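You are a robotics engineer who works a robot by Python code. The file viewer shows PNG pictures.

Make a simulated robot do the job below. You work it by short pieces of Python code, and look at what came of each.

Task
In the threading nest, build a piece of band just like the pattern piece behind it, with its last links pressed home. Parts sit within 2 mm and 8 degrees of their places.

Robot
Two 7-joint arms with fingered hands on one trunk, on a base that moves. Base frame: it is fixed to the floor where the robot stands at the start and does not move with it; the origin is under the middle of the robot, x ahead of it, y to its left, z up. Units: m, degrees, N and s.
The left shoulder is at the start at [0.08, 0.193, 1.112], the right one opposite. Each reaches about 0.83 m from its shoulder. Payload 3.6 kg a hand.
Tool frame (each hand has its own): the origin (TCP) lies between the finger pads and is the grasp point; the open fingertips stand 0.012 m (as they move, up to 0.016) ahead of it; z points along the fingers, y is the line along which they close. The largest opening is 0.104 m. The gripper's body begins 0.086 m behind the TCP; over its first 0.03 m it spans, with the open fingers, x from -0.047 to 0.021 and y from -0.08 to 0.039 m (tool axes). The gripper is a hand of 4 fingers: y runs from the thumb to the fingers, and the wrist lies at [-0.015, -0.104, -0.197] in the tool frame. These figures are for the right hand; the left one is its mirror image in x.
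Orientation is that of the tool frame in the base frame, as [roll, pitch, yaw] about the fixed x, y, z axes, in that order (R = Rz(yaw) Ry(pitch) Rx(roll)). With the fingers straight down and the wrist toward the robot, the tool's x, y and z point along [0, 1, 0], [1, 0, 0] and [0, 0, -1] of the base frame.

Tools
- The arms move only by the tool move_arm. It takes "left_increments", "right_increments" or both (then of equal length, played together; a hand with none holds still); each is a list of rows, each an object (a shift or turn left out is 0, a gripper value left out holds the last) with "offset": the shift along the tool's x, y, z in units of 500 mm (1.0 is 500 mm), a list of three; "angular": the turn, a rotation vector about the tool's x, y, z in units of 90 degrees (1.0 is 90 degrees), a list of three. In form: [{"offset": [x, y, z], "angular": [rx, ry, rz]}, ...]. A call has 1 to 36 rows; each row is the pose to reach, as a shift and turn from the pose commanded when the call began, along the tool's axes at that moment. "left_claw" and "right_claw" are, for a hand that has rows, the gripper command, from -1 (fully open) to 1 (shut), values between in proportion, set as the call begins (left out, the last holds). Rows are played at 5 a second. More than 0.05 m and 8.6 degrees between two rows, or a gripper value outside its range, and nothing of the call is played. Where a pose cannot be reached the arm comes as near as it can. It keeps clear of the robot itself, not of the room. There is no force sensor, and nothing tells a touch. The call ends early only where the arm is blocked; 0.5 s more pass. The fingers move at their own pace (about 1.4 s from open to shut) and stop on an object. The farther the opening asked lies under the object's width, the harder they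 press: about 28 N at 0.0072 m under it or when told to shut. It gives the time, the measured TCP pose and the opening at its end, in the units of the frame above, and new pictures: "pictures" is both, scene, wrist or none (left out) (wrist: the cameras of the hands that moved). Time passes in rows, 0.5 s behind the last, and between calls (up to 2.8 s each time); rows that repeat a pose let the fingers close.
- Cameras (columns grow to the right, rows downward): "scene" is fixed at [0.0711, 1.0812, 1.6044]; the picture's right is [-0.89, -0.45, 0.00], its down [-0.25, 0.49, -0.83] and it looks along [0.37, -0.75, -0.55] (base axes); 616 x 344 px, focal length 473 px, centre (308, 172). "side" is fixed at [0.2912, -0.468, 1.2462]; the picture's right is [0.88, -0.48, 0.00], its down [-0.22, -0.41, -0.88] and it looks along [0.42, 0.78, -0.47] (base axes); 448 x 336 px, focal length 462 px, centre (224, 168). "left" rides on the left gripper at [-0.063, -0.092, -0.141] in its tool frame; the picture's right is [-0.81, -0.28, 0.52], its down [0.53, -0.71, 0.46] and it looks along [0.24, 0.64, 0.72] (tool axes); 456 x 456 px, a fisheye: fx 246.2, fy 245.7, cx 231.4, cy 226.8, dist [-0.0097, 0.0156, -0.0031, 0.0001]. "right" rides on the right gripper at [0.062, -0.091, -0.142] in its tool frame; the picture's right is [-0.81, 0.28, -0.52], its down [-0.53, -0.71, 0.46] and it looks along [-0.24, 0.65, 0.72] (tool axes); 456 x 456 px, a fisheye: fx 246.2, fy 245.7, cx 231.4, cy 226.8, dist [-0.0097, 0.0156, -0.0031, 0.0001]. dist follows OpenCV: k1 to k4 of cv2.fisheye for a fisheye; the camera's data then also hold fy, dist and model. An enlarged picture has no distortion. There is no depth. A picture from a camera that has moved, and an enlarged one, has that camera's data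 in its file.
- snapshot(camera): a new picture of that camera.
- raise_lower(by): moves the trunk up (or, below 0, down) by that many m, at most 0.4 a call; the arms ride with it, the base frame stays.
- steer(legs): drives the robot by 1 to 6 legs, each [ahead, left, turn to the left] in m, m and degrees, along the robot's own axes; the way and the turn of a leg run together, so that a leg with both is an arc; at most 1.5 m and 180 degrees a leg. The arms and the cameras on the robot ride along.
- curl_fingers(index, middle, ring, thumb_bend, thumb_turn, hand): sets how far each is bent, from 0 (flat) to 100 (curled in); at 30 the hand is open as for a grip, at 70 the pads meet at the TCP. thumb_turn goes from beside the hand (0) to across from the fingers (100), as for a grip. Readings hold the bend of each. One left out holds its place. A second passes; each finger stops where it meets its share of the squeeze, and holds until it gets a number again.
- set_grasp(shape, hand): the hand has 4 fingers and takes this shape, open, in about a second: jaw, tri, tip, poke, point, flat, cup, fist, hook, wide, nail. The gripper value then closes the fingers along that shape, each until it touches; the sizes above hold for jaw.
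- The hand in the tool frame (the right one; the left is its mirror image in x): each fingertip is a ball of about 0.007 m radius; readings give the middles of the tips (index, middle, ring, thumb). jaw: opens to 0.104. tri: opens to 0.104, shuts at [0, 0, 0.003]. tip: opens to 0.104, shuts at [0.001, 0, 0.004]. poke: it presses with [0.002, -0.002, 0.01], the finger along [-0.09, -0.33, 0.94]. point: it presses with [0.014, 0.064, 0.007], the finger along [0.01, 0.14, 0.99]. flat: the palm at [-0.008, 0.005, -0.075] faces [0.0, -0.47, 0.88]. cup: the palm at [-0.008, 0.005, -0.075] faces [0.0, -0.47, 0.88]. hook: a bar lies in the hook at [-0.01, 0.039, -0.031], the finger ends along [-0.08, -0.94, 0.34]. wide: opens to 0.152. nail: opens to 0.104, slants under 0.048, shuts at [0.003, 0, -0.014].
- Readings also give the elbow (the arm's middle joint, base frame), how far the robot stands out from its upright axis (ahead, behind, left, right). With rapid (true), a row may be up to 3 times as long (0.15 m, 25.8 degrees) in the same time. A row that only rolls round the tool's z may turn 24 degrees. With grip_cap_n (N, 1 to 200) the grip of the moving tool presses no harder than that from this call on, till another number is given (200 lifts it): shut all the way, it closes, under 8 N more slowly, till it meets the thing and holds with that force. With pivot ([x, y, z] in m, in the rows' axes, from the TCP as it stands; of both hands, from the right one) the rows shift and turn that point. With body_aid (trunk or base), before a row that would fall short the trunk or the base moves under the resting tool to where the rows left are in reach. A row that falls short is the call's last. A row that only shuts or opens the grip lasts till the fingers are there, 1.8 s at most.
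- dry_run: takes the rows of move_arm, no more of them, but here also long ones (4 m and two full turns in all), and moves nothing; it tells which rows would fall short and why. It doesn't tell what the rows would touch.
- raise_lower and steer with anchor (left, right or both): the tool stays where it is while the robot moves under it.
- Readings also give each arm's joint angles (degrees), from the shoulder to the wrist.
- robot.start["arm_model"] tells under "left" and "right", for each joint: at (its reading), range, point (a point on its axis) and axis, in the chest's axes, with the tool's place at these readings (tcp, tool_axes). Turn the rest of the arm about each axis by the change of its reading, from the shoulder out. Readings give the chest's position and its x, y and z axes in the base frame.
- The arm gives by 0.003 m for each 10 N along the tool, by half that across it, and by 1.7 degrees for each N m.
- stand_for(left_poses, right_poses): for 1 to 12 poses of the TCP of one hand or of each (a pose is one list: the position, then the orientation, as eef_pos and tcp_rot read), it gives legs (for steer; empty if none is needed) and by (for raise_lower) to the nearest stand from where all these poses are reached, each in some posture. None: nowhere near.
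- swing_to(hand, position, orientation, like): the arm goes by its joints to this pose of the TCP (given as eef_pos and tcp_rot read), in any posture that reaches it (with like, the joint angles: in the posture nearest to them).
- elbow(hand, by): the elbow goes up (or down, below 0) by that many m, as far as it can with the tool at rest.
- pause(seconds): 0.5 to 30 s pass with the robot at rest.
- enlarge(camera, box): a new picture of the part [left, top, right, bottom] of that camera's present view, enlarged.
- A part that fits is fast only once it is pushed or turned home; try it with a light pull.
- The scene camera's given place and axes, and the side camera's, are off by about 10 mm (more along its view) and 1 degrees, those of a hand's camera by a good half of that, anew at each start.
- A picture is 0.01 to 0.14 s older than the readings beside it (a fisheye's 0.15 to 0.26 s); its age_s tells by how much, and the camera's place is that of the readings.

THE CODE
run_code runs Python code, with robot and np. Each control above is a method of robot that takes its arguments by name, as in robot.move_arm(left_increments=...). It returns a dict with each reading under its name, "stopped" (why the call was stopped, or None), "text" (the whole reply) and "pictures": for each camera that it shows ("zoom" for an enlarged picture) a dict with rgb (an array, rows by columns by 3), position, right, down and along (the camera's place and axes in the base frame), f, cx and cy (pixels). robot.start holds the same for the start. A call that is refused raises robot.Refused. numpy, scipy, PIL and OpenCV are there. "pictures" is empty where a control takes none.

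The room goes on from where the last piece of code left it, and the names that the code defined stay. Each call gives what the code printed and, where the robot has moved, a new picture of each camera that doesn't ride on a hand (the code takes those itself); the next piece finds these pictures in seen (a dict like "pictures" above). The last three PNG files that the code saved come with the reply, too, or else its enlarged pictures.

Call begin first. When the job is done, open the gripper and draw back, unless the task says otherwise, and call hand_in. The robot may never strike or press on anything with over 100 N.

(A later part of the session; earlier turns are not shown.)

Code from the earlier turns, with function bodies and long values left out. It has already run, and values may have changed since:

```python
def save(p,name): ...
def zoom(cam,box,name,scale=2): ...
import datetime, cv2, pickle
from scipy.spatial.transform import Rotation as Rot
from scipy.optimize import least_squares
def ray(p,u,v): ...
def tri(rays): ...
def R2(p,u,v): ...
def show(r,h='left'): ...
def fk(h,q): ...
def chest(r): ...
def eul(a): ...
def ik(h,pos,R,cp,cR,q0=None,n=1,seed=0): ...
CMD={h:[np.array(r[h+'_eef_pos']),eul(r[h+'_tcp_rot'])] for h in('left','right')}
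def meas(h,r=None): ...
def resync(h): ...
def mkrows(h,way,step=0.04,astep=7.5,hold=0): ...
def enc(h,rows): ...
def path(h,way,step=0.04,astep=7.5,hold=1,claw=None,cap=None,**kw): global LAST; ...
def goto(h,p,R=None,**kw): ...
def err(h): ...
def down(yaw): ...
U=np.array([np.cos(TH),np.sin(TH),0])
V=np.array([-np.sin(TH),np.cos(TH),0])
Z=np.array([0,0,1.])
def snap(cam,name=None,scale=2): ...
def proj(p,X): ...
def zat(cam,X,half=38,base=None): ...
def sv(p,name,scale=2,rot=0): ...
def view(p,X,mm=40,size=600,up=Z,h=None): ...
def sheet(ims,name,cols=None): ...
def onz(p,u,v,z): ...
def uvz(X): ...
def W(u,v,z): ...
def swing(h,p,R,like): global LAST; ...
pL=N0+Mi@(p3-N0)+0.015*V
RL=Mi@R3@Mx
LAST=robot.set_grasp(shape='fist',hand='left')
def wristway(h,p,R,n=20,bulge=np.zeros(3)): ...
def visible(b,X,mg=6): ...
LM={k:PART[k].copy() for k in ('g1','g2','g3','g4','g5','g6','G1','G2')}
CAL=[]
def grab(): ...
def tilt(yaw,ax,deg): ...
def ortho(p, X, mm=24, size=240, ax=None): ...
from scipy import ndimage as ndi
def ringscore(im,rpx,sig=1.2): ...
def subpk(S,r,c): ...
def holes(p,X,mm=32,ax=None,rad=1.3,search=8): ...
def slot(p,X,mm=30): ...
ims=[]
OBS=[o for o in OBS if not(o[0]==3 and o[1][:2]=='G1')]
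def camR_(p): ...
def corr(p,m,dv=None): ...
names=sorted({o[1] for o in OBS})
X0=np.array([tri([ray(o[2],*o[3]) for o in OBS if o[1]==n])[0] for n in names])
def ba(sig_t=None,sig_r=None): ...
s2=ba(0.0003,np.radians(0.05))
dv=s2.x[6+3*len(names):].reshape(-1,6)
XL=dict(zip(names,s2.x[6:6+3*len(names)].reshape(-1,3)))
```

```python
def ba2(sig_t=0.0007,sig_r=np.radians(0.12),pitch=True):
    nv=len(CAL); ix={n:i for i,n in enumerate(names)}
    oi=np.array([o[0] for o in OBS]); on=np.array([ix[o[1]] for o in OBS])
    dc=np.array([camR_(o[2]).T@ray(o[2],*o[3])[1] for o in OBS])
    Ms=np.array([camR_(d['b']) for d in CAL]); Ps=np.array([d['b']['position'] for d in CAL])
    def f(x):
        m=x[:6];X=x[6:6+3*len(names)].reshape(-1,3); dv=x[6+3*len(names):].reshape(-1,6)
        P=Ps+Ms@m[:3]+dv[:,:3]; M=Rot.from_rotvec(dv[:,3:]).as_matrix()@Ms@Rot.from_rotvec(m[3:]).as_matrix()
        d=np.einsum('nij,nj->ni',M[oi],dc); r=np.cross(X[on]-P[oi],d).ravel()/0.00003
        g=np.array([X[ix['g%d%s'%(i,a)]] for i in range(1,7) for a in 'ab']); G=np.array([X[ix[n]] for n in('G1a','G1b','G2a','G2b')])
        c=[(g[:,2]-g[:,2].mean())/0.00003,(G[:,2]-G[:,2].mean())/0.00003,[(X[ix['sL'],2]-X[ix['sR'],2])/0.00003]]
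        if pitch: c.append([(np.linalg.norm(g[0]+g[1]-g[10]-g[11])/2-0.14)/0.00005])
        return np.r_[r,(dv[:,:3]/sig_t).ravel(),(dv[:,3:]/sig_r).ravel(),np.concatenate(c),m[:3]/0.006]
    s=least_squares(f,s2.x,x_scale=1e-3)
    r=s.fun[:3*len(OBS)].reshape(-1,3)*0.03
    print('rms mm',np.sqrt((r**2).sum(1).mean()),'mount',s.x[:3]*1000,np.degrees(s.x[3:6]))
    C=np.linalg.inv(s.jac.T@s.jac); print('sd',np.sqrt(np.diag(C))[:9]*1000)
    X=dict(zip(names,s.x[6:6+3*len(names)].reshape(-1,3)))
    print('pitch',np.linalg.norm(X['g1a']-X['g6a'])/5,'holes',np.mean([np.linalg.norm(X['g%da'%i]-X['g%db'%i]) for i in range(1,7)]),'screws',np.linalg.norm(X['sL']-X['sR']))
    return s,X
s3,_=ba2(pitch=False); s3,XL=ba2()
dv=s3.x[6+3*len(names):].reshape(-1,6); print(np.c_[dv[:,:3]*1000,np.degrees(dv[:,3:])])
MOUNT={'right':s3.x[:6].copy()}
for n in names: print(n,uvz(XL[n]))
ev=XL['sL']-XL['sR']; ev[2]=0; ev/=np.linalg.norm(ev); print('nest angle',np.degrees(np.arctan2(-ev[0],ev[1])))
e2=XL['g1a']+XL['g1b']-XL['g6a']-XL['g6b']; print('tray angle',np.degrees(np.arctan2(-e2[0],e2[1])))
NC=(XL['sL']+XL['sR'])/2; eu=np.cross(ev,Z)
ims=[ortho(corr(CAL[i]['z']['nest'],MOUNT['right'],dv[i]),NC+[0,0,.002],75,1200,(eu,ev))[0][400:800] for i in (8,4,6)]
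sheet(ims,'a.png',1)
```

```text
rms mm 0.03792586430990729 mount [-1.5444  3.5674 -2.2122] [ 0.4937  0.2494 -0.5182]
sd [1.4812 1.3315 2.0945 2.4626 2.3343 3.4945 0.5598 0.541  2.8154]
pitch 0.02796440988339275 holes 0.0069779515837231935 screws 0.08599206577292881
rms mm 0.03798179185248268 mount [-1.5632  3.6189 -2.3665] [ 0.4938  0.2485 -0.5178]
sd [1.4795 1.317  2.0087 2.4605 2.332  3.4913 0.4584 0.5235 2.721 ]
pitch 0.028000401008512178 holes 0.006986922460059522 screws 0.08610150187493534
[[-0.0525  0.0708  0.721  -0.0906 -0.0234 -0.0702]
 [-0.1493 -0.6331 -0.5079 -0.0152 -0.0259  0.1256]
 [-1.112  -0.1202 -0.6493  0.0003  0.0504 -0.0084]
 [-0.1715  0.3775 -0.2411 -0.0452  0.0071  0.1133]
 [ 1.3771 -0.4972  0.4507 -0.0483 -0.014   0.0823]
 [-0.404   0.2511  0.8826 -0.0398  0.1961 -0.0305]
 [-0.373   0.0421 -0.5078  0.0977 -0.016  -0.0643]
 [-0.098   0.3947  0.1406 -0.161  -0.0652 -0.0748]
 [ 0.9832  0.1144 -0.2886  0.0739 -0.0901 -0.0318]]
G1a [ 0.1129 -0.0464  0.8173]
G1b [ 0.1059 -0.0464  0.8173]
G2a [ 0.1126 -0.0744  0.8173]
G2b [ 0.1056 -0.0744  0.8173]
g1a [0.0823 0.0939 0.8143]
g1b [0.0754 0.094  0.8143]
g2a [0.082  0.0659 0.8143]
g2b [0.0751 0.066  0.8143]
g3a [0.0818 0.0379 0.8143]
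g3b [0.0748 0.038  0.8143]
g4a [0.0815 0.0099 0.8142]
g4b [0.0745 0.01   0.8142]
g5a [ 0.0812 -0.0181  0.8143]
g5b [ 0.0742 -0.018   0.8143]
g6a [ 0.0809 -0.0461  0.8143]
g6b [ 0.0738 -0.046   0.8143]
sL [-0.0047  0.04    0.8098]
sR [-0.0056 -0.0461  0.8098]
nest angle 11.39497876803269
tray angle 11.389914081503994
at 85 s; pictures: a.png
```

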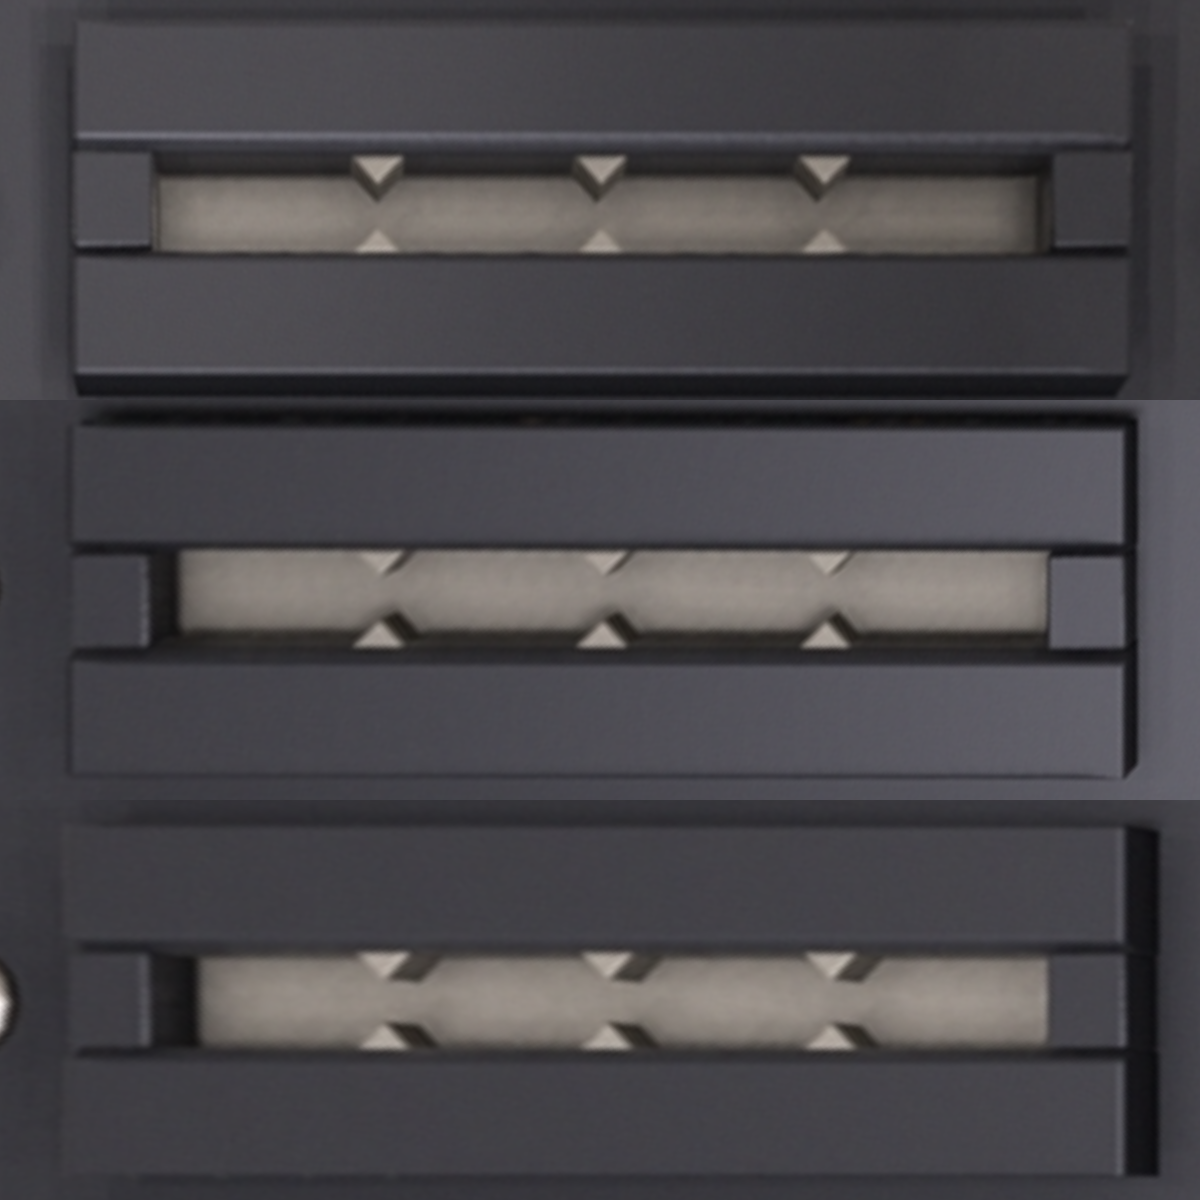

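```python
U,V=eu.copy(),ev.copy(); O=np.array([NC[0],NC[1],0.8]); BM=np.c_[U,V,Z]; YAW0=90+np.degrees(np.arctan2(U[1],U[0])); print(O,YAW0)
def Wm(*a):
    a=np.array(a[0] if len(a)==1 else a,float); return O+(a/1000)@BM.T
def mm(X): return (np.array(X)-O)@BM*1000
for n in names: print(n,mm(XL[n]).round(2))
goto('right',Wm(0,0,40),down(YAW0),step=0.02)
path('left',[(pL+[0,0,.06]+0.02*V,RL),(pL,RL)],step=0.02,hold=3); print(err('left'),LAST['left_joint angles'],LAST['left_elbow'],err('right'),LAST['right_fingertips'])
bl=snap('left','a.png',1.5); print(mm(bl['position']))
z=zat('left',Wm(0,0,40),60,bl); sheet([view(z,Wm(0,0,40),100,900,h=800)],'b.png')
```

```text
[0.5506 0.2009 0.8   ] 101.39497876803269
G1a [118.47 -42.12  17.32]
G1b [111.47 -42.11  17.32]
G2a [118.49 -70.12  17.28]
G2b [111.49 -70.11  17.29]
g1a [86.46 97.9  14.29]
g1b [79.49 97.91 14.27]
g2a [86.48 69.92 14.26]
g2b [79.5  69.92 14.26]
g3a [86.48 41.93 14.27]
g3b [79.5  41.93 14.27]
g4a [86.5  13.94 14.23]
g4b [79.5  13.95 14.24]
g5a [ 86.47 -14.1   14.25]
g5b [ 79.47 -14.09  14.27]
g6a [ 86.47 -42.1   14.3 ]
g6b [ 79.46 -42.09  14.29]
sL [ 0.   43.05  9.8 ]
sR [  0.   -43.05   9.79]
(array([ 0.73,  1.35, -1.46]), array([0.07, 0.06, 0.06])) [-51.7, 127.5, 47.9, 117.8, -104.3, -53.8, 103.6] [0.2576, 0.6767, 1.1223] (array([1.11, 0.48, 1.5 ]), array([ 0.12, -0.08, -0.1 ])) [[0.0034, 0.0124, -0.0138], [-0.0081, -0.0035, -0.0468], [-0.0255, -0.0068, -0.0553], [0.0031, -0.0132, -0.0148]]
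[-42.6726 246.7794  93.2   ]
at 88 s; pictures: scene, side, a.png, b.png
```

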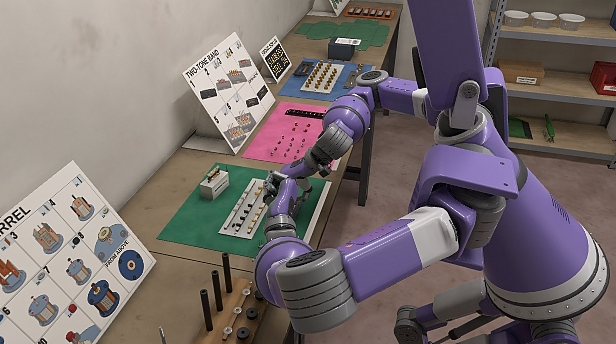

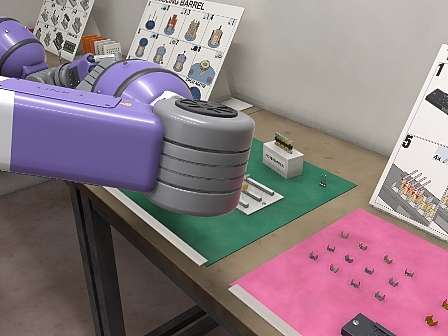

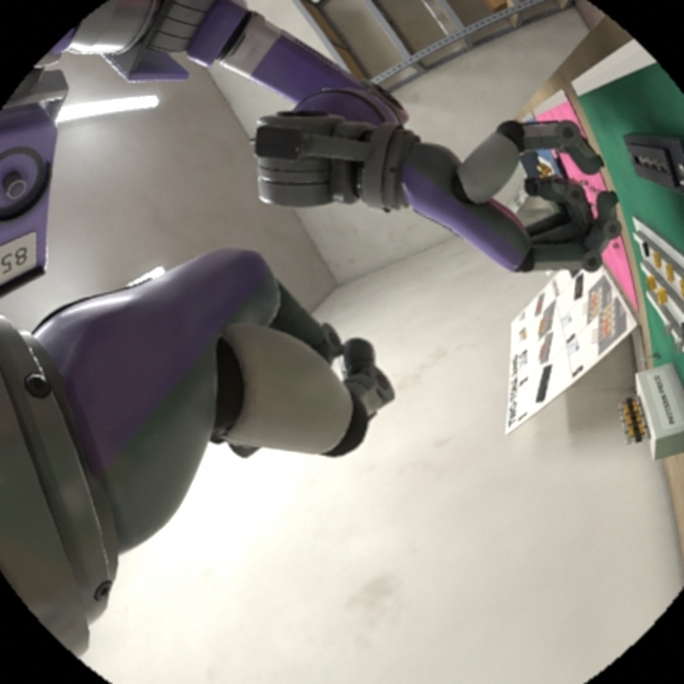

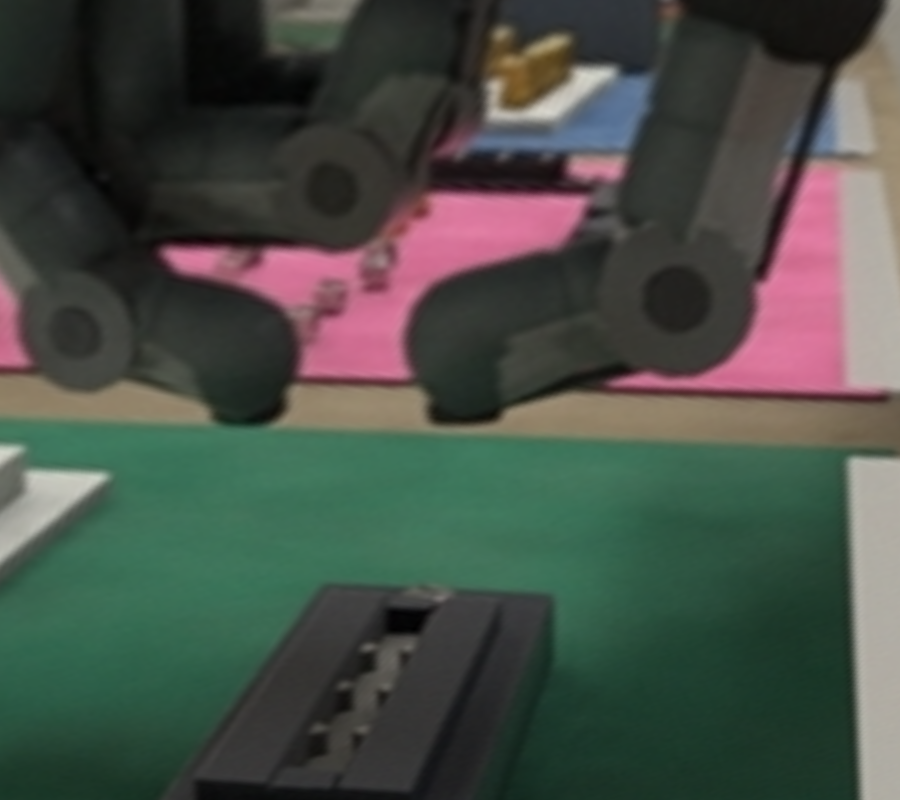

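```python
ims=[]
for half in (38,24,14):
    z=zat('left',Wm(0,0,50),half,bl); print(z['f']); ims.append(view(z,Wm(0,0,50),40,450,h=300))
for c in (0.88,0.95,1.0):
    path('right',[(CMD['right'][0],None)],claw=c,hold=5,cap=8); print(LAST['right_gripper_width'],LAST['right_fingertips'][0],LAST['right_fingertips'][3])
    z=zat('left',Wm(0,0,50),24); ims.append(view(z,Wm(0,0,50),40,450,h=300))
for i in ims: i['rgb']=(255*(i['rgb']/255.)**0.6).astype(np.uint8)
sheet(ims,'a.png',3)
```

```text
650.4
1069.8
1701.1
0.0058 [0.0031, 0.0113, -0.013] [0.0027, -0.0115, -0.0152]
0.0017 [0.0045, 0.0073, -0.013] [0.0033, -0.0087, -0.0148]
0.0 [0.0043, 0.0054, -0.0133] [0.004, -0.0065, -0.0151]
at 93 s; pictures: scene, side, a.png
```

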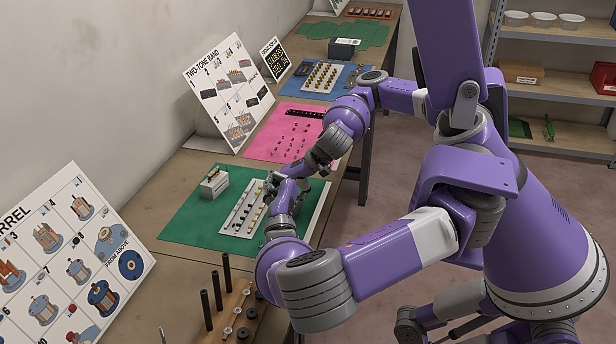

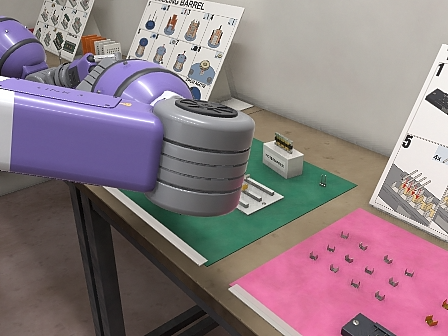

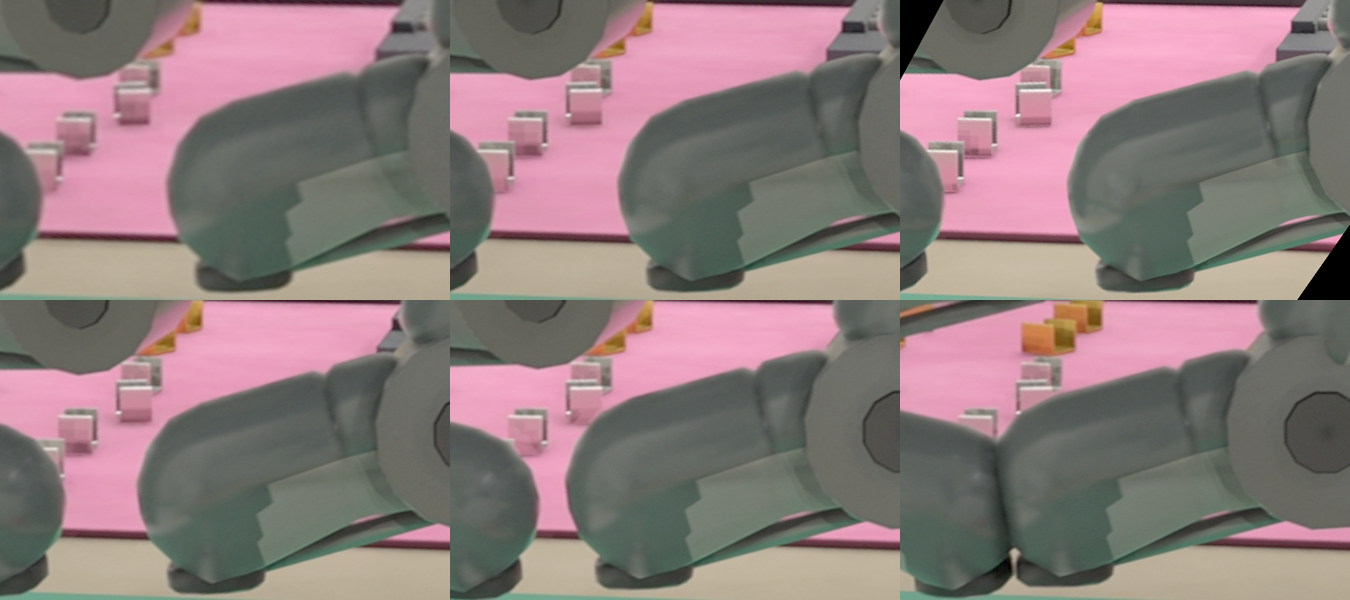

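```python
Mn=Rot.from_matrix([d['tcp'][1].T@camR_(d['b']) for d in CAL]).mean().as_matrix(); tn=np.mean([d['tcp'][1].T@(d['b']['position']-d['tcp'][0]) for d in CAL],0)
tc=tn+Mn@MOUNT['right'][:3]; Mc=Mn@Rot.from_rotvec(MOUNT['right'][3:]).as_matrix(); print(tn,tc)
def hand(q):
    R=camR_(q)@Mc.T; return q['position']-R@tc,R
GONE=set()
def lmlist():
    return [k for k in ('sL','sR','G1','G2','g1','g2','g3','g4','g5','g6')+tuple(EXTRA) if k not in GONE]
EXTRA=[]
def lmX(k): return XL[k] if k in XL else (XL[k+'a']+XL[k+'b'])/2
def reg(verbose=True,maxn=7):
    b=snap('right'); m=MOUNT['right']; bc=corr(b,m); obs=[]
    ks=[k for k in lmlist() if visible(bc,lmX(k),10) and np.linalg.norm(lmX(k)-bc['position'])<0.33]
    for k in ks[:maxn]:
        q=corr(zat('right',lmX(k),28,bc),m)
        try:
            if k in XL: obs.append((XL[k],q,proj(q,slot(q,XL[k],20)[0])[0],k))
            else:
                hs,sc,_=holes(q,lmX(k),20,search=3)
                for j in (0,1): obs.append((XL[k+'ab'[j]],q,proj(q,hs[j])[0],k))
        except Exception as e: print('miss',k,e)
    Xs=np.array([o[0] for o in obs]).reshape(-1,3); D=np.array([ray(o[1],*o[2])[1] for o in obs]).reshape(-1,3); C=bc['position']; use=np.ones(len(obs),bool)
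    def res(x): return np.cross(Xs-C-x[:3],Rot.from_rotvec(x[3:]).apply(D)) if len(D) else np.zeros((0,3))
    for it in range(4):
        s=least_squares(lambda x:np.r_[res(x)[use].ravel()/0.00004,x[:3]/0.0008,x[3:]/np.radians(.12)],np.zeros(6),x_scale=1e-3,loss='soft_l1',f_scale=2)
        e=np.linalg.norm(res(s.x),axis=1)*1000
        if not use.any() or e[use].max()<0.2: break
        use[np.argmax(e*use)]=False
    p,R=hand(corr(b,m,s.x))
    if verbose: print('reg',[o[3] for o,u in zip(obs,use) if u][::1].__len__(),'of',len(obs),'rms %.3f'%(np.sqrt((e[use]**2).mean()) if use.any() else 0),'true-cmd',((p-CMD['right'][0])@BM*1000).round(2),'meas-cmd',((hand(bc)[0]-CMD['right'][0])@BM*1000).round(2),'rot',np.degrees(Rot.from_matrix(R@CMD['right'][1].T).as_rotvec()@BM).round(2))
    return {'b':b,'dv':s.x,'p':p,'R':R,'bc':corr(b,m,s.x)}
path('right',[(Wm(0,-5,40),None)],claw=0.75,hold=5)
reg()
for d in ([0,0,0],[.3,0,0],[.3,0,0],[-.3,0,0],[0,.3,0],[0,-.3,0],[0,0,-.5],[0,0,-3],[0,0,-3],[0,0,6],[2,0,0],[-2,0,0]):
    goto('right',CMD['right'][0]+BM@np.array(d)/1000,hold=2); print(d,end=' '); g=reg()
sheet([g['b']],'a.png')
```

```text
[ 0.0628 -0.0904 -0.1411] [ 0.0627 -0.0949 -0.1403]
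reg 9 of 9 rms 0.015 true-cmd [-0.16  0.6   0.65] meas-cmd [-0.39  0.71  1.13] rot [ 0.12 -0.07 -0.09]
[0, 0, 0] reg 9 of 9 rms 0.013 true-cmd [-0.17  0.69  0.71] meas-cmd [-0.35  0.83  1.24] rot [ 0.13 -0.07 -0.07]
[0.3, 0, 0] reg 9 of 9 rms 0.014 true-cmd [-0.47  0.66  0.73] meas-cmd [-0.66  0.82  1.23] rot [ 0.13 -0.06 -0.08]
[0.3, 0, 0] reg 9 of 9 rms 0.014 true-cmd [-0.76  0.63  0.7 ] meas-cmd [-0.96  0.81  1.14] rot [ 0.13 -0.07 -0.08]
[-0.3, 0, 0] reg 9 of 9 rms 0.014 true-cmd [-0.46  0.65  0.71] meas-cmd [-0.65  0.82  1.14] rot [ 0.12 -0.07 -0.08]
[0, 0.3, 0] reg 9 of 9 rms 0.014 true-cmd [-0.46  0.35  0.72] meas-cmd [-0.65  0.52  1.24] rot [ 0.13 -0.07 -0.08]
[0, -0.3, 0] reg 9 of 9 rms 0.014 true-cmd [-0.47  0.65  0.71] meas-cmd [-0.65  0.82  1.14] rot [ 0.13 -0.07 -0.07]
[0, 0, -0.5] reg 9 of 9 rms 0.013 true-cmd [-0.44  0.61  0.18] meas-cmd [-1.75  0.46  1.36] rot [ 0.15 -0.06 -0.07]
[0, 0, -3] reg 9 of 9 rms 0.013 true-cmd [-0.57  0.64  0.03] meas-cmd [-0.4   2.    0.38] rot [ 0.15 -0.04 -0.04]
[0, 0, -3] reg 9 of 9 rms 0.018 true-cmd [-0.62  0.64 -0.05] meas-cmd [ 1.79  1.58 -0.06] rot [ 0.16 -0.02 -0.04]
[0, 0, 6] reg 9 of 9 rms 0.014 true-cmd [-0.41  0.71  0.26] meas-cmd [-0.53  0.97  1.79] rot [ 0.15 -0.09 -0.1 ]
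[2, 0, 0] reg 9 of 9 rms 0.017 true-cmd [-1.3   0.96  0.7 ] meas-cmd [0.18 1.2  0.93] rot [ 0.15  0.01 -0.07]
[-2, 0, 0] reg 9 of 9 rms 0.016 true-cmd [0.12 0.75 0.47] meas-cmd [-0.15  0.23  0.8 ] rot [ 0.13 -0.12 -0.07]
at 103 s; pictures: scene, side, a.png
```

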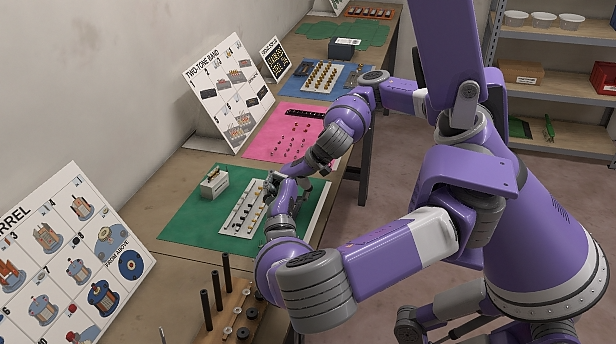

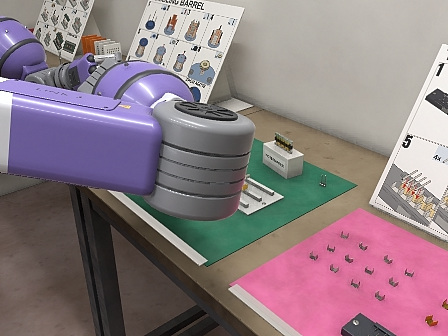

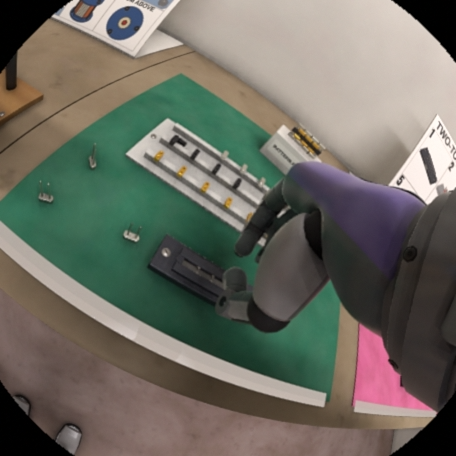

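```python
def dW(d): return BM@np.array(d,float)/1000
P0=Wm(0,-5,40)
def approach(P,R=None,det=((-3,-3,4),(0,0,3)),hold=2,**kw):
    return path('right',[(P+dW(d),R) for d in det for _ in range(2)]+[(P,R)],hold=hold,**kw)
for d in ([0,0,0],[.2,0,0],[.4,0,0],[.4,.2,0],[.4,.4,0],[0,0,.3],[0,0,0]):
    approach(P0+dW(d)); print(d,end=' '); g=reg()
for i in range(4):
    goto('right',CMD['right'][0]+dW([0,0,-2]),hold=2); print('down',end=' '); g=reg()
sheet([g['b']['rgb'][:8,:8]],'a.png')
```

```text
[0, 0, 0] reg 9 of 9 rms 0.016 true-cmd [-0.72  0.21  0.02] meas-cmd [-0.42  0.39  0.67] rot [ 0.14 -0.08 -0.07]
[0.2, 0, 0] reg 9 of 9 rms 0.016 true-cmd [-0.57  0.58 -0.22] meas-cmd [-1.19 -0.26 -0.48] rot [ 0.15 -0.05 -0.07]
[0.4, 0, 0] reg 9 of 9 rms 0.010 true-cmd [-0.61  0.46 -0.49] meas-cmd [-1.27 -0.59 -0.7 ] rot [ 0.14 -0.08 -0.07]
[0.4, 0.2, 0] reg 9 of 9 rms 0.018 true-cmd [-0.92  1.03  0.44] meas-cmd [-1.56  0.05 -0.28] rot [ 0.15 -0.07 -0.08]
[0.4, 0.4, 0] reg 9 of 9 rms 0.022 true-cmd [0.01 0.88 0.67] meas-cmd [-0.71 -0.05  0.94] rot [ 0.14 -0.12 -0.06]
[0, 0, 0.3] reg 9 of 9 rms 0.013 true-cmd [-0.    0.9   0.22] meas-cmd [-0.86  0.16 -0.35] rot [ 0.14 -0.1  -0.08]
[0, 0, 0] reg 9 of 9 rms 0.011 true-cmd [-0.31  0.61  0.76] meas-cmd [-0.97  0.06  0.06] rot [ 0.15 -0.12 -0.08]
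down reg 9 of 9 rms 0.018 true-cmd [-0.53  0.69  0.58] meas-cmd [ 0.74 -0.24  0.12] rot [ 0.2  -0.06 -0.04]
down reg 9 of 9 rms 0.014 true-cmd [-0.67  0.75  0.43] meas-cmd [ 0.31  0.28 -0.35] rot [ 0.17 -0.04 -0.06]
down reg 9 of 9 rms 0.021 true-cmd [-0.59  0.81  0.28] meas-cmd [-0.96  0.76  0.13] rot [ 0.15 -0.07 -0.06]
down reg 9 of 9 rms 0.020 true-cmd [-0.55  0.8   0.18] meas-cmd [ 1.31 -0.55 -0.05] rot [ 0.17 -0.11 -0.05]
at 116 s; pictures: scene, side, a.png
```

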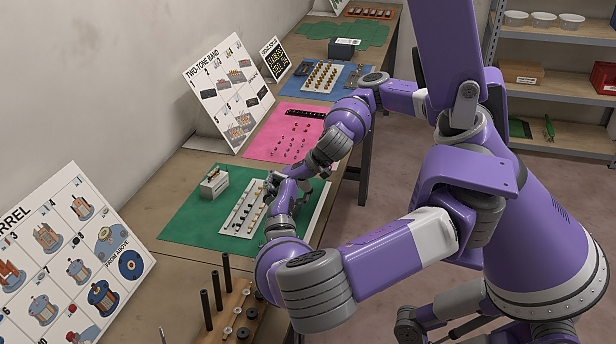

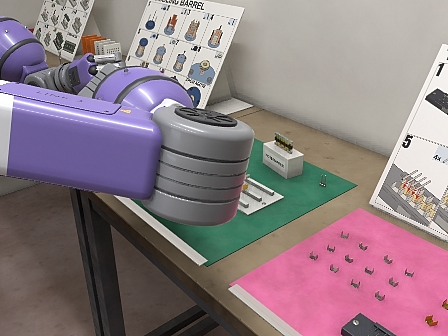

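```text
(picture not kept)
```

```python
goto('right',Wm(0,-5,58),hold=2); g=reg(False); prev=mm(g['p'])
for d in ([0,0,-2],[0,0,-2],[0,0,-2],[.3,0,-1.5],[0,0,-1.5],[0,0,-1.5],[-.5,0,-1.5],[0,0,-1.5],[0,.3,-1.5],[0,0,-1.5],[0,-.5,-1.5],[0,0,-1.5],[.3,.3,-1],[0,0,-1],[0,0,-1],[0,0,-1],[.6,0,-1],[0,0,-1],[0,0,-1],[0,0,-1]):
    goto('right',CMD['right'][0]+dW(d),hold=2); g=reg(False); cur=mm(g['p']); print(d,'moved',(cur-prev).round(2),'true-cmd',(cur-mm(CMD['right'][0])).round(2),LAST['right_joint angles'],LAST['chest position']); prev=cur
sheet([g['b']['rgb'][:8,:8]],'a.png')
```

```text
[0, 0, -2] moved [ 0.32 -0.57 -1.51] true-cmd [-0.92  0.79  0.2 ] [109.0, 47.0, -89.6, 130.7, 40.7, -85.8, 86.4] [0.129, 0.2107, 1.127]
[0, 0, -2] moved [ 0.19 -0.18 -2.13] true-cmd [-0.73  0.62  0.08] [108.8, 47.0, -89.7, 130.6, 40.3, -85.7, 86.5] [0.129, 0.2107, 1.127]
[0, 0, -2] moved [ 0.12  0.03 -2.07] true-cmd [-0.61  0.65  0.  ] [108.5, 47.0, -89.8, 130.5, 40.0, -85.5, 86.5] [0.129, 0.2107, 1.127]
[0.3, 0, -1.5] moved [-0.04  0.05 -1.03] true-cmd [-0.94  0.69  0.48] [108.3, 46.9, -89.9, 130.5, 39.7, -85.4, 86.6] [0.129, 0.2107, 1.127]
[0, 0, -1.5] moved [-0.   -0.05 -1.39] true-cmd [-0.95  0.64  0.59] [108.1, 46.9, -90.0, 130.4, 39.5, -85.3, 86.6] [0.129, 0.2107, 1.127]
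[0, 0, -1.5] moved [-0.1   0.04 -2.3 ] true-cmd [-1.05  0.68 -0.21] [107.9, 46.9, -90.1, 130.3, 39.2, -85.2, 86.6] [0.129, 0.2107, 1.127]
[-0.5, 0, -1.5] moved [ 0.02 -0.   -1.29] true-cmd [-0.52  0.68 -0.  ] [107.7, 46.9, -90.2, 130.2, 39.0, -85.1, 86.7] [0.129, 0.2107, 1.127]
[0, 0, -1.5] moved [ 0.    0.01 -1.12] true-cmd [-0.52  0.69  0.37] [107.5, 46.9, -90.3, 130.1, 38.7, -85.0, 86.7] [0.129, 0.2107, 1.127]
[0, 0.3, -1.5] moved [ 0.12 -0.02 -1.66] true-cmd [-0.4   0.36  0.22] [107.3, 46.8, -90.4, 130.1, 38.4, -84.9, 86.7] [0.129, 0.2107, 1.127]
[0, 0, -1.5] moved [ 0.05  0.05 -1.26] true-cmd [-0.35  0.42  0.46] [107.2, 46.8, -90.5, 130.0, 38.2, -84.8, 86.8] [0.129, 0.2107, 1.127]
[0, -0.5, -1.5] moved [ 0.02  0.01 -1.19] true-cmd [-0.33  0.93  0.77] [107.0, 46.8, -90.6, 129.9, 38.0, -84.7, 86.8] [0.129, 0.2107, 1.127]
[0, 0, -1.5] moved [-0.05  0.09 -2.25] true-cmd [-0.38  1.01  0.02] [106.7, 46.8, -90.7, 129.8, 37.6, -84.5, 86.8] [0.129, 0.2107, 1.127]
[0.3, 0.3, -1] moved [ 0.01 -0.05 -1.  ] true-cmd [-0.67  0.66  0.02] [106.6, 46.8, -90.8, 129.7, 37.5, -84.4, 86.9] [0.129, 0.2107, 1.127]
[0, 0, -1] moved [-0.06  0.01 -1.13] true-cmd [-0.73  0.68 -0.11] [106.5, 46.7, -90.8, 129.6, 37.3, -84.4, 86.9] [0.129, 0.2107, 1.127]
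[0, 0, -1] moved [ 0.03 -0.02 -1.24] true-cmd [-0.7   0.66 -0.35] [106.3, 46.7, -90.9, 129.6, 37.1, -84.3, 86.9] [0.129, 0.2107, 1.127]
[0, 0, -1] moved [-0.05  0.07 -0.89] true-cmd [-0.75  0.73 -0.24] [106.2, 46.7, -91.0, 129.5, 36.9, -84.2, 86.9] [0.129, 0.2107, 1.127]
[0.6, 0, -1] moved [ 0.86  0.36 -0.94] true-cmd [-0.49  1.09 -0.18] [106.1, 46.6, -91.0, 129.3, 36.8, -84.1, 86.9] [0.129, 0.2107, 1.127]
[0, 0, -1] moved [ 0.06 -0.04 -0.03] true-cmd [-0.42  1.05  0.79] [106.1, 46.6, -91.0, 129.3, 36.8, -84.1, 86.9] [0.129, 0.2107, 1.127]
[0, 0, -1] moved [ 0.11 -0.12 -1.21] true-cmd [-0.31  0.93  0.58] [105.9, 46.6, -91.1, 129.2, 36.6, -84.0, 86.9] [0.129, 0.2107, 1.127]
[0, 0, -1] moved [-0.06  0.1  -1.14] true-cmd [-0.37  1.03  0.44] [105.8, 46.6, -91.1, 129.1, 36.5, -83.9, 86.9] [0.129, 0.2107, 1.127]
at 131 s; pictures: scene, side, a.png
```

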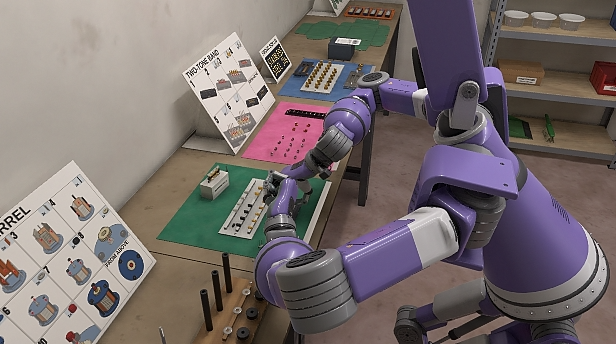

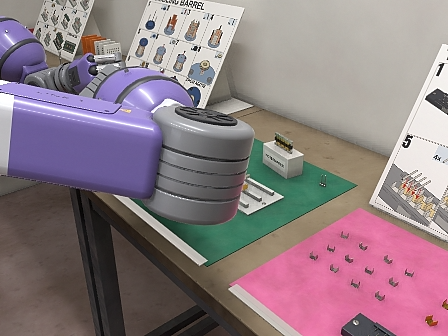

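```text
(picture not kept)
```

```python
goto('right',Wm(-2,-7,40),hold=2); g=reg(False); prev=mm(g['p'])
for d in [[.25,0,0]]*16+[[0,.25,0]]*14:
    goto('right',CMD['right'][0]+dW(d),hold=2); g=reg(False); cur=mm(g['p']); print(d,'moved',(cur-prev).round(2),'true-cmd',(cur-mm(CMD['right'][0])).round(2),(CMD['right'][0]*1000).round(2),LAST['right_eef_pos'],LAST['right_joint angles']); prev=cur
sheet([g['b']['rgb'][:8,:8]],'a.png')
```

```text
[0.25, 0, 0] moved [ 0.8  -0.09 -0.34] true-cmd [-0.41  0.82 -0.08] [550.26 193.71 840.  ] [0.5512, 0.1942, 0.8403] [106.6, 47.3, -90.2, 130.3, 37.8, -84.8, 86.6]
[0.25, 0, 0] moved [-0.04  0.16  0.11] true-cmd [-0.7   0.98  0.03] [550.5  193.76 840.  ] [0.5511, 0.1943, 0.8403] [106.6, 47.2, -90.3, 130.3, 37.8, -84.8, 86.6]
[0.25, 0, 0] moved [ 0.   -0.04 -0.03] true-cmd [-0.95  0.94 -0.  ] [550.75 193.81 840.  ] [0.5511, 0.1942, 0.8403] [106.5, 47.3, -90.3, 130.3, 37.8, -84.8, 86.6]
[0.25, 0, 0] moved [-0.02 -0.01  0.01] true-cmd [-1.22  0.93  0.01] [550.99 193.86 840.  ] [0.5511, 0.1942, 0.8403] [106.5, 47.3, -90.3, 130.3, 37.8, -84.8, 86.6]
[0.25, 0, 0] moved [ 0.01  0.   -0.03] true-cmd [-1.45  0.93 -0.01] [551.24 193.91 840.  ] [0.5511, 0.1942, 0.8403] [106.5, 47.3, -90.3, 130.3, 37.8, -84.8, 86.6]
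[0.25, 0, 0] moved [0.96 0.11 0.01] true-cmd [-0.75  1.04 -0.01] [551.48 193.96 840.  ] [0.5518, 0.1942, 0.8408] [106.6, 47.2, -90.2, 130.1, 37.8, -84.7, 86.5]
[0.25, 0, 0] moved [-0.02  0.17  0.15] true-cmd [-1.01  1.21  0.15] [551.73 194.   840.  ] [0.5517, 0.1943, 0.8408] [106.6, 47.2, -90.2, 130.1, 37.8, -84.7, 86.5]
[0.25, 0, 0] moved [-0.01 -0.04 -0.02] true-cmd [-1.28  1.17  0.13] [551.97 194.05 840.  ] [0.5517, 0.1943, 0.8408] [106.6, 47.2, -90.2, 130.1, 37.8, -84.7, 86.5]
[0.25, 0, 0] moved [ 0.01 -0.01 -0.01] true-cmd [-1.52  1.15  0.12] [552.22 194.1  840.  ] [0.5517, 0.1943, 0.8408] [106.6, 47.2, -90.2, 130.1, 37.8, -84.7, 86.5]
[0.25, 0, 0] moved [0.   0.01 0.  ] true-cmd [-1.77  1.16  0.12] [552.46 194.15 840.  ] [0.5517, 0.1943, 0.8408] [106.6, 47.2, -90.2, 130.1, 37.8, -84.7, 86.5]
[0.25, 0, 0] moved [-0.   -0.01 -0.01] true-cmd [-2.02  1.15  0.11] [552.71 194.2  840.  ] [0.5517, 0.1943, 0.8408] [106.6, 47.2, -90.2, 130.1, 37.8, -84.7, 86.5]
[0.25, 0, 0] moved [ 1.3  -0.62 -0.16] true-cmd [-0.97  0.53 -0.05] [552.95 194.25 840.  ] [0.5517, 0.1936, 0.841] [106.6, 47.2, -90.1, 129.9, 37.9, -84.5, 86.3]
[0.25, 0, 0] moved [ 0.   -0.1   0.09] true-cmd [-1.21  0.43  0.04] [553.2 194.3 840. ] [0.5517, 0.1935, 0.841] [106.6, 47.3, -90.1, 129.9, 37.9, -84.5, 86.3]
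[0.25, 0, 0] moved [-0.01  0.02 -0.04] true-cmd [-1.47  0.45  0.  ] [553.44 194.35 840.  ] [0.5516, 0.1935, 0.841] [106.6, 47.3, -90.2, 129.9, 37.9, -84.5, 86.3]
[0.25, 0, 0] moved [-0.01  0.02  0.01] true-cmd [-1.73  0.47  0.01] [553.69 194.4  840.  ] [0.5516, 0.1936, 0.841] [106.6, 47.2, -90.2, 129.9, 37.9, -84.5, 86.3]
[0.25, 0, 0] moved [0.85 0.15 0.05] true-cmd [-1.13  0.62  0.07] [553.93 194.45 840.  ] [0.5541, 0.1941, 0.8403] [106.6, 47.2, -90.1, 129.7, 38.0, -84.4, 86.2]
[0, 0.25, 0] moved [0.08 0.11 0.13] true-cmd [-1.05  0.48  0.2 ] [553.88 194.69 840.  ] [0.554, 0.1941, 0.8403] [106.6, 47.1, -90.1, 129.7, 37.9, -84.4, 86.2]
[0, 0.25, 0] moved [-0.04  0.19 -0.11] true-cmd [-1.09  0.43  0.09] [553.83 194.94 840.  ] [0.5531, 0.1956, 0.8397] [106.6, 47.0, -90.1, 129.7, 37.9, -84.6, 86.3]
[0, 0.25, 0] moved [-0.19  0.81 -0.03] true-cmd [-1.28  0.99  0.05] [553.78 195.18 840.  ] [0.553, 0.1957, 0.8396] [106.6, 47.0, -90.1, 129.7, 37.9, -84.6, 86.3]
[0, 0.25, 0] moved [ 0.03 -0.02  0.01] true-cmd [-1.25  0.72  0.06] [553.73 195.43 840.  ] [0.553, 0.1957, 0.8396] [106.6, 47.0, -90.1, 129.7, 37.9, -84.6, 86.3]
[0, 0.25, 0] moved [-0.   -0.01 -0.  ] true-cmd [-1.25  0.46  0.06] [553.68 195.67 840.  ] [0.553, 0.1957, 0.8396] [106.6, 47.0, -90.1, 129.7, 37.9, -84.6, 86.3]
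[0, 0.25, 0] moved [-0.29  0.9   0.27] true-cmd [-1.55  1.11  0.33] [553.64 195.92 840.  ] [0.5528, 0.197, 0.8401] [106.5, 46.8, -90.1, 129.7, 37.9, -84.7, 86.4]
[0, 0.25, 0] moved [-0.08  0.09 -0.03] true-cmd [-1.63  0.96  0.3 ] [553.59 196.16 840.  ] [0.5528, 0.1971, 0.84] [106.5, 46.8, -90.1, 129.7, 37.9, -84.7, 86.4]
[0, 0.25, 0] moved [ 0.03 -0.03  0.01] true-cmd [-1.6   0.67  0.31] [553.54 196.41 840.  ] [0.5528, 0.1971, 0.8401] [106.5, 46.8, -90.1, 129.7, 37.9, -84.7, 86.4]
[0, 0.25, 0] moved [-0.18  0.92 -0.05] true-cmd [-1.78  1.34  0.25] [553.49 196.65 840.  ] [0.5516, 0.1982, 0.8399] [106.5, 46.6, -90.1, 129.7, 37.9, -84.9, 86.5]
[0, 0.25, 0] moved [-0.02  0.06 -0.05] true-cmd [-1.8   1.15  0.21] [553.44 196.9  840.  ] [0.5515, 0.1982, 0.8399] [106.5, 46.6, -90.1, 129.7, 37.9, -84.9, 86.5]
[0, 0.25, 0] moved [ 0.01 -0.04  0.04] true-cmd [-1.79  0.86  0.24] [553.39 197.14 840.  ] [0.5516, 0.1982, 0.8399] [106.5, 46.6, -90.1, 129.7, 37.9, -84.9, 86.5]
[0, 0.25, 0] moved [ 0.96  0.29 -0.02] true-cmd [-0.83  0.9   0.22] [553.34 197.39 840.  ] [0.553, 0.1977, 0.8402] [106.5, 46.5, -90.0, 129.5, 37.9, -84.8, 86.4]
[0, 0.25, 0] moved [0.04 0.01 0.03] true-cmd [-0.79  0.65  0.25] [553.29 197.63 840.  ] [0.5531, 0.1977, 0.8402] [106.5, 46.5, -90.0, 129.5, 37.9, -84.8, 86.4]
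[0, 0.25, 0] moved [-0.27  0.98  0.21] true-cmd [-1.06  1.38  0.47] [553.24 197.88 840.  ] [0.5528, 0.1982, 0.84] [106.5, 46.3, -90.0, 129.5, 37.9, -84.9, 86.5]
at 152 s; pictures: scene, side, a.png
```

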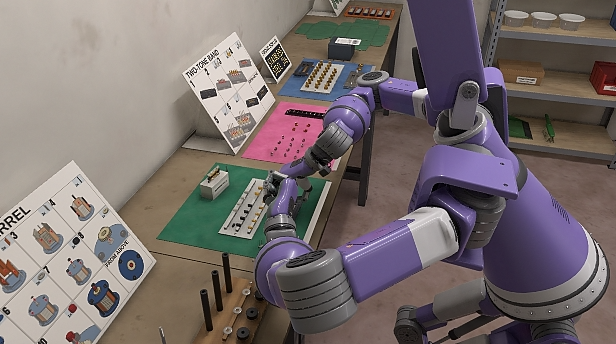

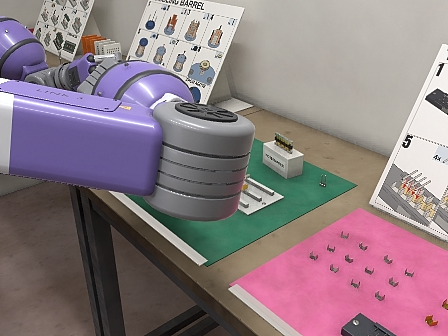

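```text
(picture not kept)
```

```python
def rotw(ax,deg): return Rot.from_rotvec(np.array(ax)*np.radians(deg)).as_matrix()
for ax,nm,n in ((U,'U',9),(V,'V',9),(Z,'Z',5)):
  for i in range(n):
    goto('right',CMD['right'][0],rotw(ax,0.1 if nm!='Z' else 0.2)@CMD['right'][1],hold=2); g=reg(False); cur=mm(g['p']); print(nm,'moved',(cur-prev).round(2),'true-cmd',(cur-mm(CMD['right'][0])).round(2),np.degrees(Rot.from_matrix(g['R']@down(YAW0).T).as_rotvec()@BM).round(2),LAST['right_joint angles']); prev=cur
sheet([g['b']['rgb'][:8,:8]],'a.png')
```

```text
U moved [-0.03 -0.03 -0.07] true-cmd [-1.09  1.36  0.4 ] [ 0.17 -0.01 -0.06] [106.5, 46.3, -90.0, 129.5, 37.9, -84.9, 86.5]
U moved [ 0.01 -0.06  0.03] true-cmd [-1.08  1.3   0.43] [ 0.16 -0.01 -0.06] [106.5, 46.3, -90.0, 129.5, 37.9, -84.9, 86.5]
U moved [-0.    0.02 -0.01] true-cmd [-1.09  1.33  0.42] [ 0.16 -0.   -0.07] [106.5, 46.3, -90.0, 129.5, 37.9, -84.9, 86.5]
U moved [ 0.01  0.01 -0.  ] true-cmd [-1.08  1.33  0.41] [ 0.17 -0.01 -0.06] [106.5, 46.3, -90.0, 129.5, 37.9, -84.9, 86.5]
U moved [ 0.07  0.04 -0.37] true-cmd [-1.01  1.38  0.04] [ 0.62 -0.02 -0.06] [106.4, 46.6, -89.8, 129.5, 38.1, -84.4, 86.5]
U moved [-0.01  0.02  0.03] true-cmd [-1.02  1.4   0.07] [ 0.63 -0.02 -0.07] [106.4, 46.6, -89.8, 129.5, 38.1, -84.4, 86.5]
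U moved [-0.01  0.04  0.04] true-cmd [-1.03  1.43  0.11] [ 0.65 -0.02 -0.06] [106.4, 46.6, -89.8, 129.5, 38.1, -84.4, 86.5]
U moved [-0.    0.01 -0.02] true-cmd [-1.03  1.44  0.09] [ 0.65 -0.02 -0.06] [106.4, 46.6, -89.8, 129.5, 38.1, -84.4, 86.5]
U moved [ 0.01 -0.01  0.01] true-cmd [-1.02  1.43  0.1 ] [ 0.65 -0.01 -0.06] [106.4, 46.6, -89.8, 129.5, 38.1, -84.4, 86.5]
V moved [ 0.  0. -0.] true-cmd [-1.02  1.43  0.1 ] [ 0.64 -0.01 -0.06] [106.4, 46.6, -89.8, 129.5, 38.1, -84.4, 86.5]
V moved [-0.    0.01  0.02] true-cmd [-1.02  1.45  0.11] [ 0.64 -0.01 -0.07] [106.4, 46.6, -89.8, 129.5, 38.1, -84.4, 86.5]
V moved [-0.01 -0.01 -0.01] true-cmd [-1.03  1.43  0.1 ] [ 0.65 -0.02 -0.06] [106.4, 46.6, -89.8, 129.5, 38.1, -84.4, 86.5]
V moved [-0.17  0.22  0.17] true-cmd [-1.2   1.66  0.28] [ 1.12  0.19 -0.06] [106.3, 46.9, -89.6, 129.5, 38.3, -83.9, 86.5]
V moved [-0.27 -0.15  0.07] true-cmd [-1.46  1.51  0.34] [ 1.    0.73 -0.05] [106.4, 46.8, -89.5, 129.2, 38.9, -84.0, 86.2]
V moved [-0.14 -0.11 -0.24] true-cmd [-1.6  1.4  0.1] [ 0.99  0.72 -0.07] [106.3, 46.8, -89.5, 129.2, 38.9, -84.0, 86.2]
V moved [-0.01 -0.01  0.1 ] true-cmd [-1.61  1.38  0.2 ] [ 1.    0.73 -0.07] [106.3, 46.8, -89.5, 129.2, 38.9, -84.0, 86.2]
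V moved [-0.01  0.05  0.02] true-cmd [-1.62  1.43  0.22] [ 1.    0.74 -0.08] [106.3, 46.8, -89.5, 129.2, 38.9, -84.0, 86.2]
V moved [ 0.   -0.01 -0.  ] true-cmd [-1.61  1.43  0.22] [ 1.    0.73 -0.07] [106.3, 46.8, -89.5, 129.2, 38.9, -84.0, 86.2]
Z moved [ 0.01 -0.02 -0.01] true-cmd [-1.61  1.41  0.2 ] [ 1.    0.73 -0.07] [106.3, 46.8, -89.5, 129.2, 38.9, -84.0, 86.2]
Z moved [ 0.04 -0.02 -0.29] true-cmd [-1.57  1.38 -0.09] [0.96 0.65 0.44] [106.4, 47.0, -89.5, 129.3, 39.0, -83.6, 85.7]
Z moved [0.06 0.   0.09] true-cmd [-1.51  1.39  0.  ] [0.96 0.65 0.41] [106.4, 47.0, -89.5, 129.3, 39.0, -83.6, 85.7]
Z moved [-0.01  0.   -0.01] true-cmd [-1.53  1.39 -0.  ] [0.95 0.7  0.87] [106.4, 47.1, -89.5, 129.3, 39.0, -83.2, 85.2]
Z moved [ 0.   -0.03  0.11] true-cmd [-1.52  1.36  0.1 ] [0.95 0.69 0.9 ] [106.4, 47.2, -89.5, 129.3, 39.0, -83.2, 85.2]
at 168 s; pictures: scene, side, a.png
```

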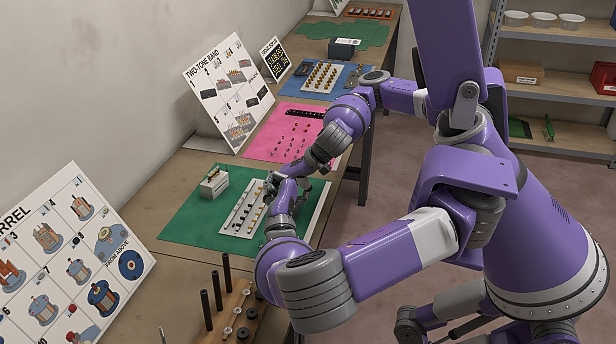

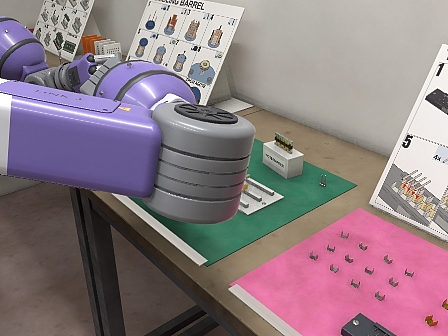

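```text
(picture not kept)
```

```python
goto('right',Wm(0,-5,50),down(YAW0),hold=2)
bl=snap('left'); LZ={}
ims=[]
for k in ('sL','sR','g1','g3','g6','G2'):
    LZ[k]=zat('left',lmX(k),20,bl); print(k,proj(bl,lmX(k)).round(),LZ[k]['f']); ims.append(view(LZ[k],lmX(k),30,400,h=300))
sheet(ims,'a.png',3)
```

```text
sL [[444. 104.]] 825.4
sR [[413.  98.]] 1004.1
g1 [[486. 231.]] 1253.7
g3 [[459. 197.]] 1185.2
g6 [[431. 167.]] 1135.5
G2 [[427. 183.]] 1234.1
at 169 s; pictures: scene, side, a.png
```

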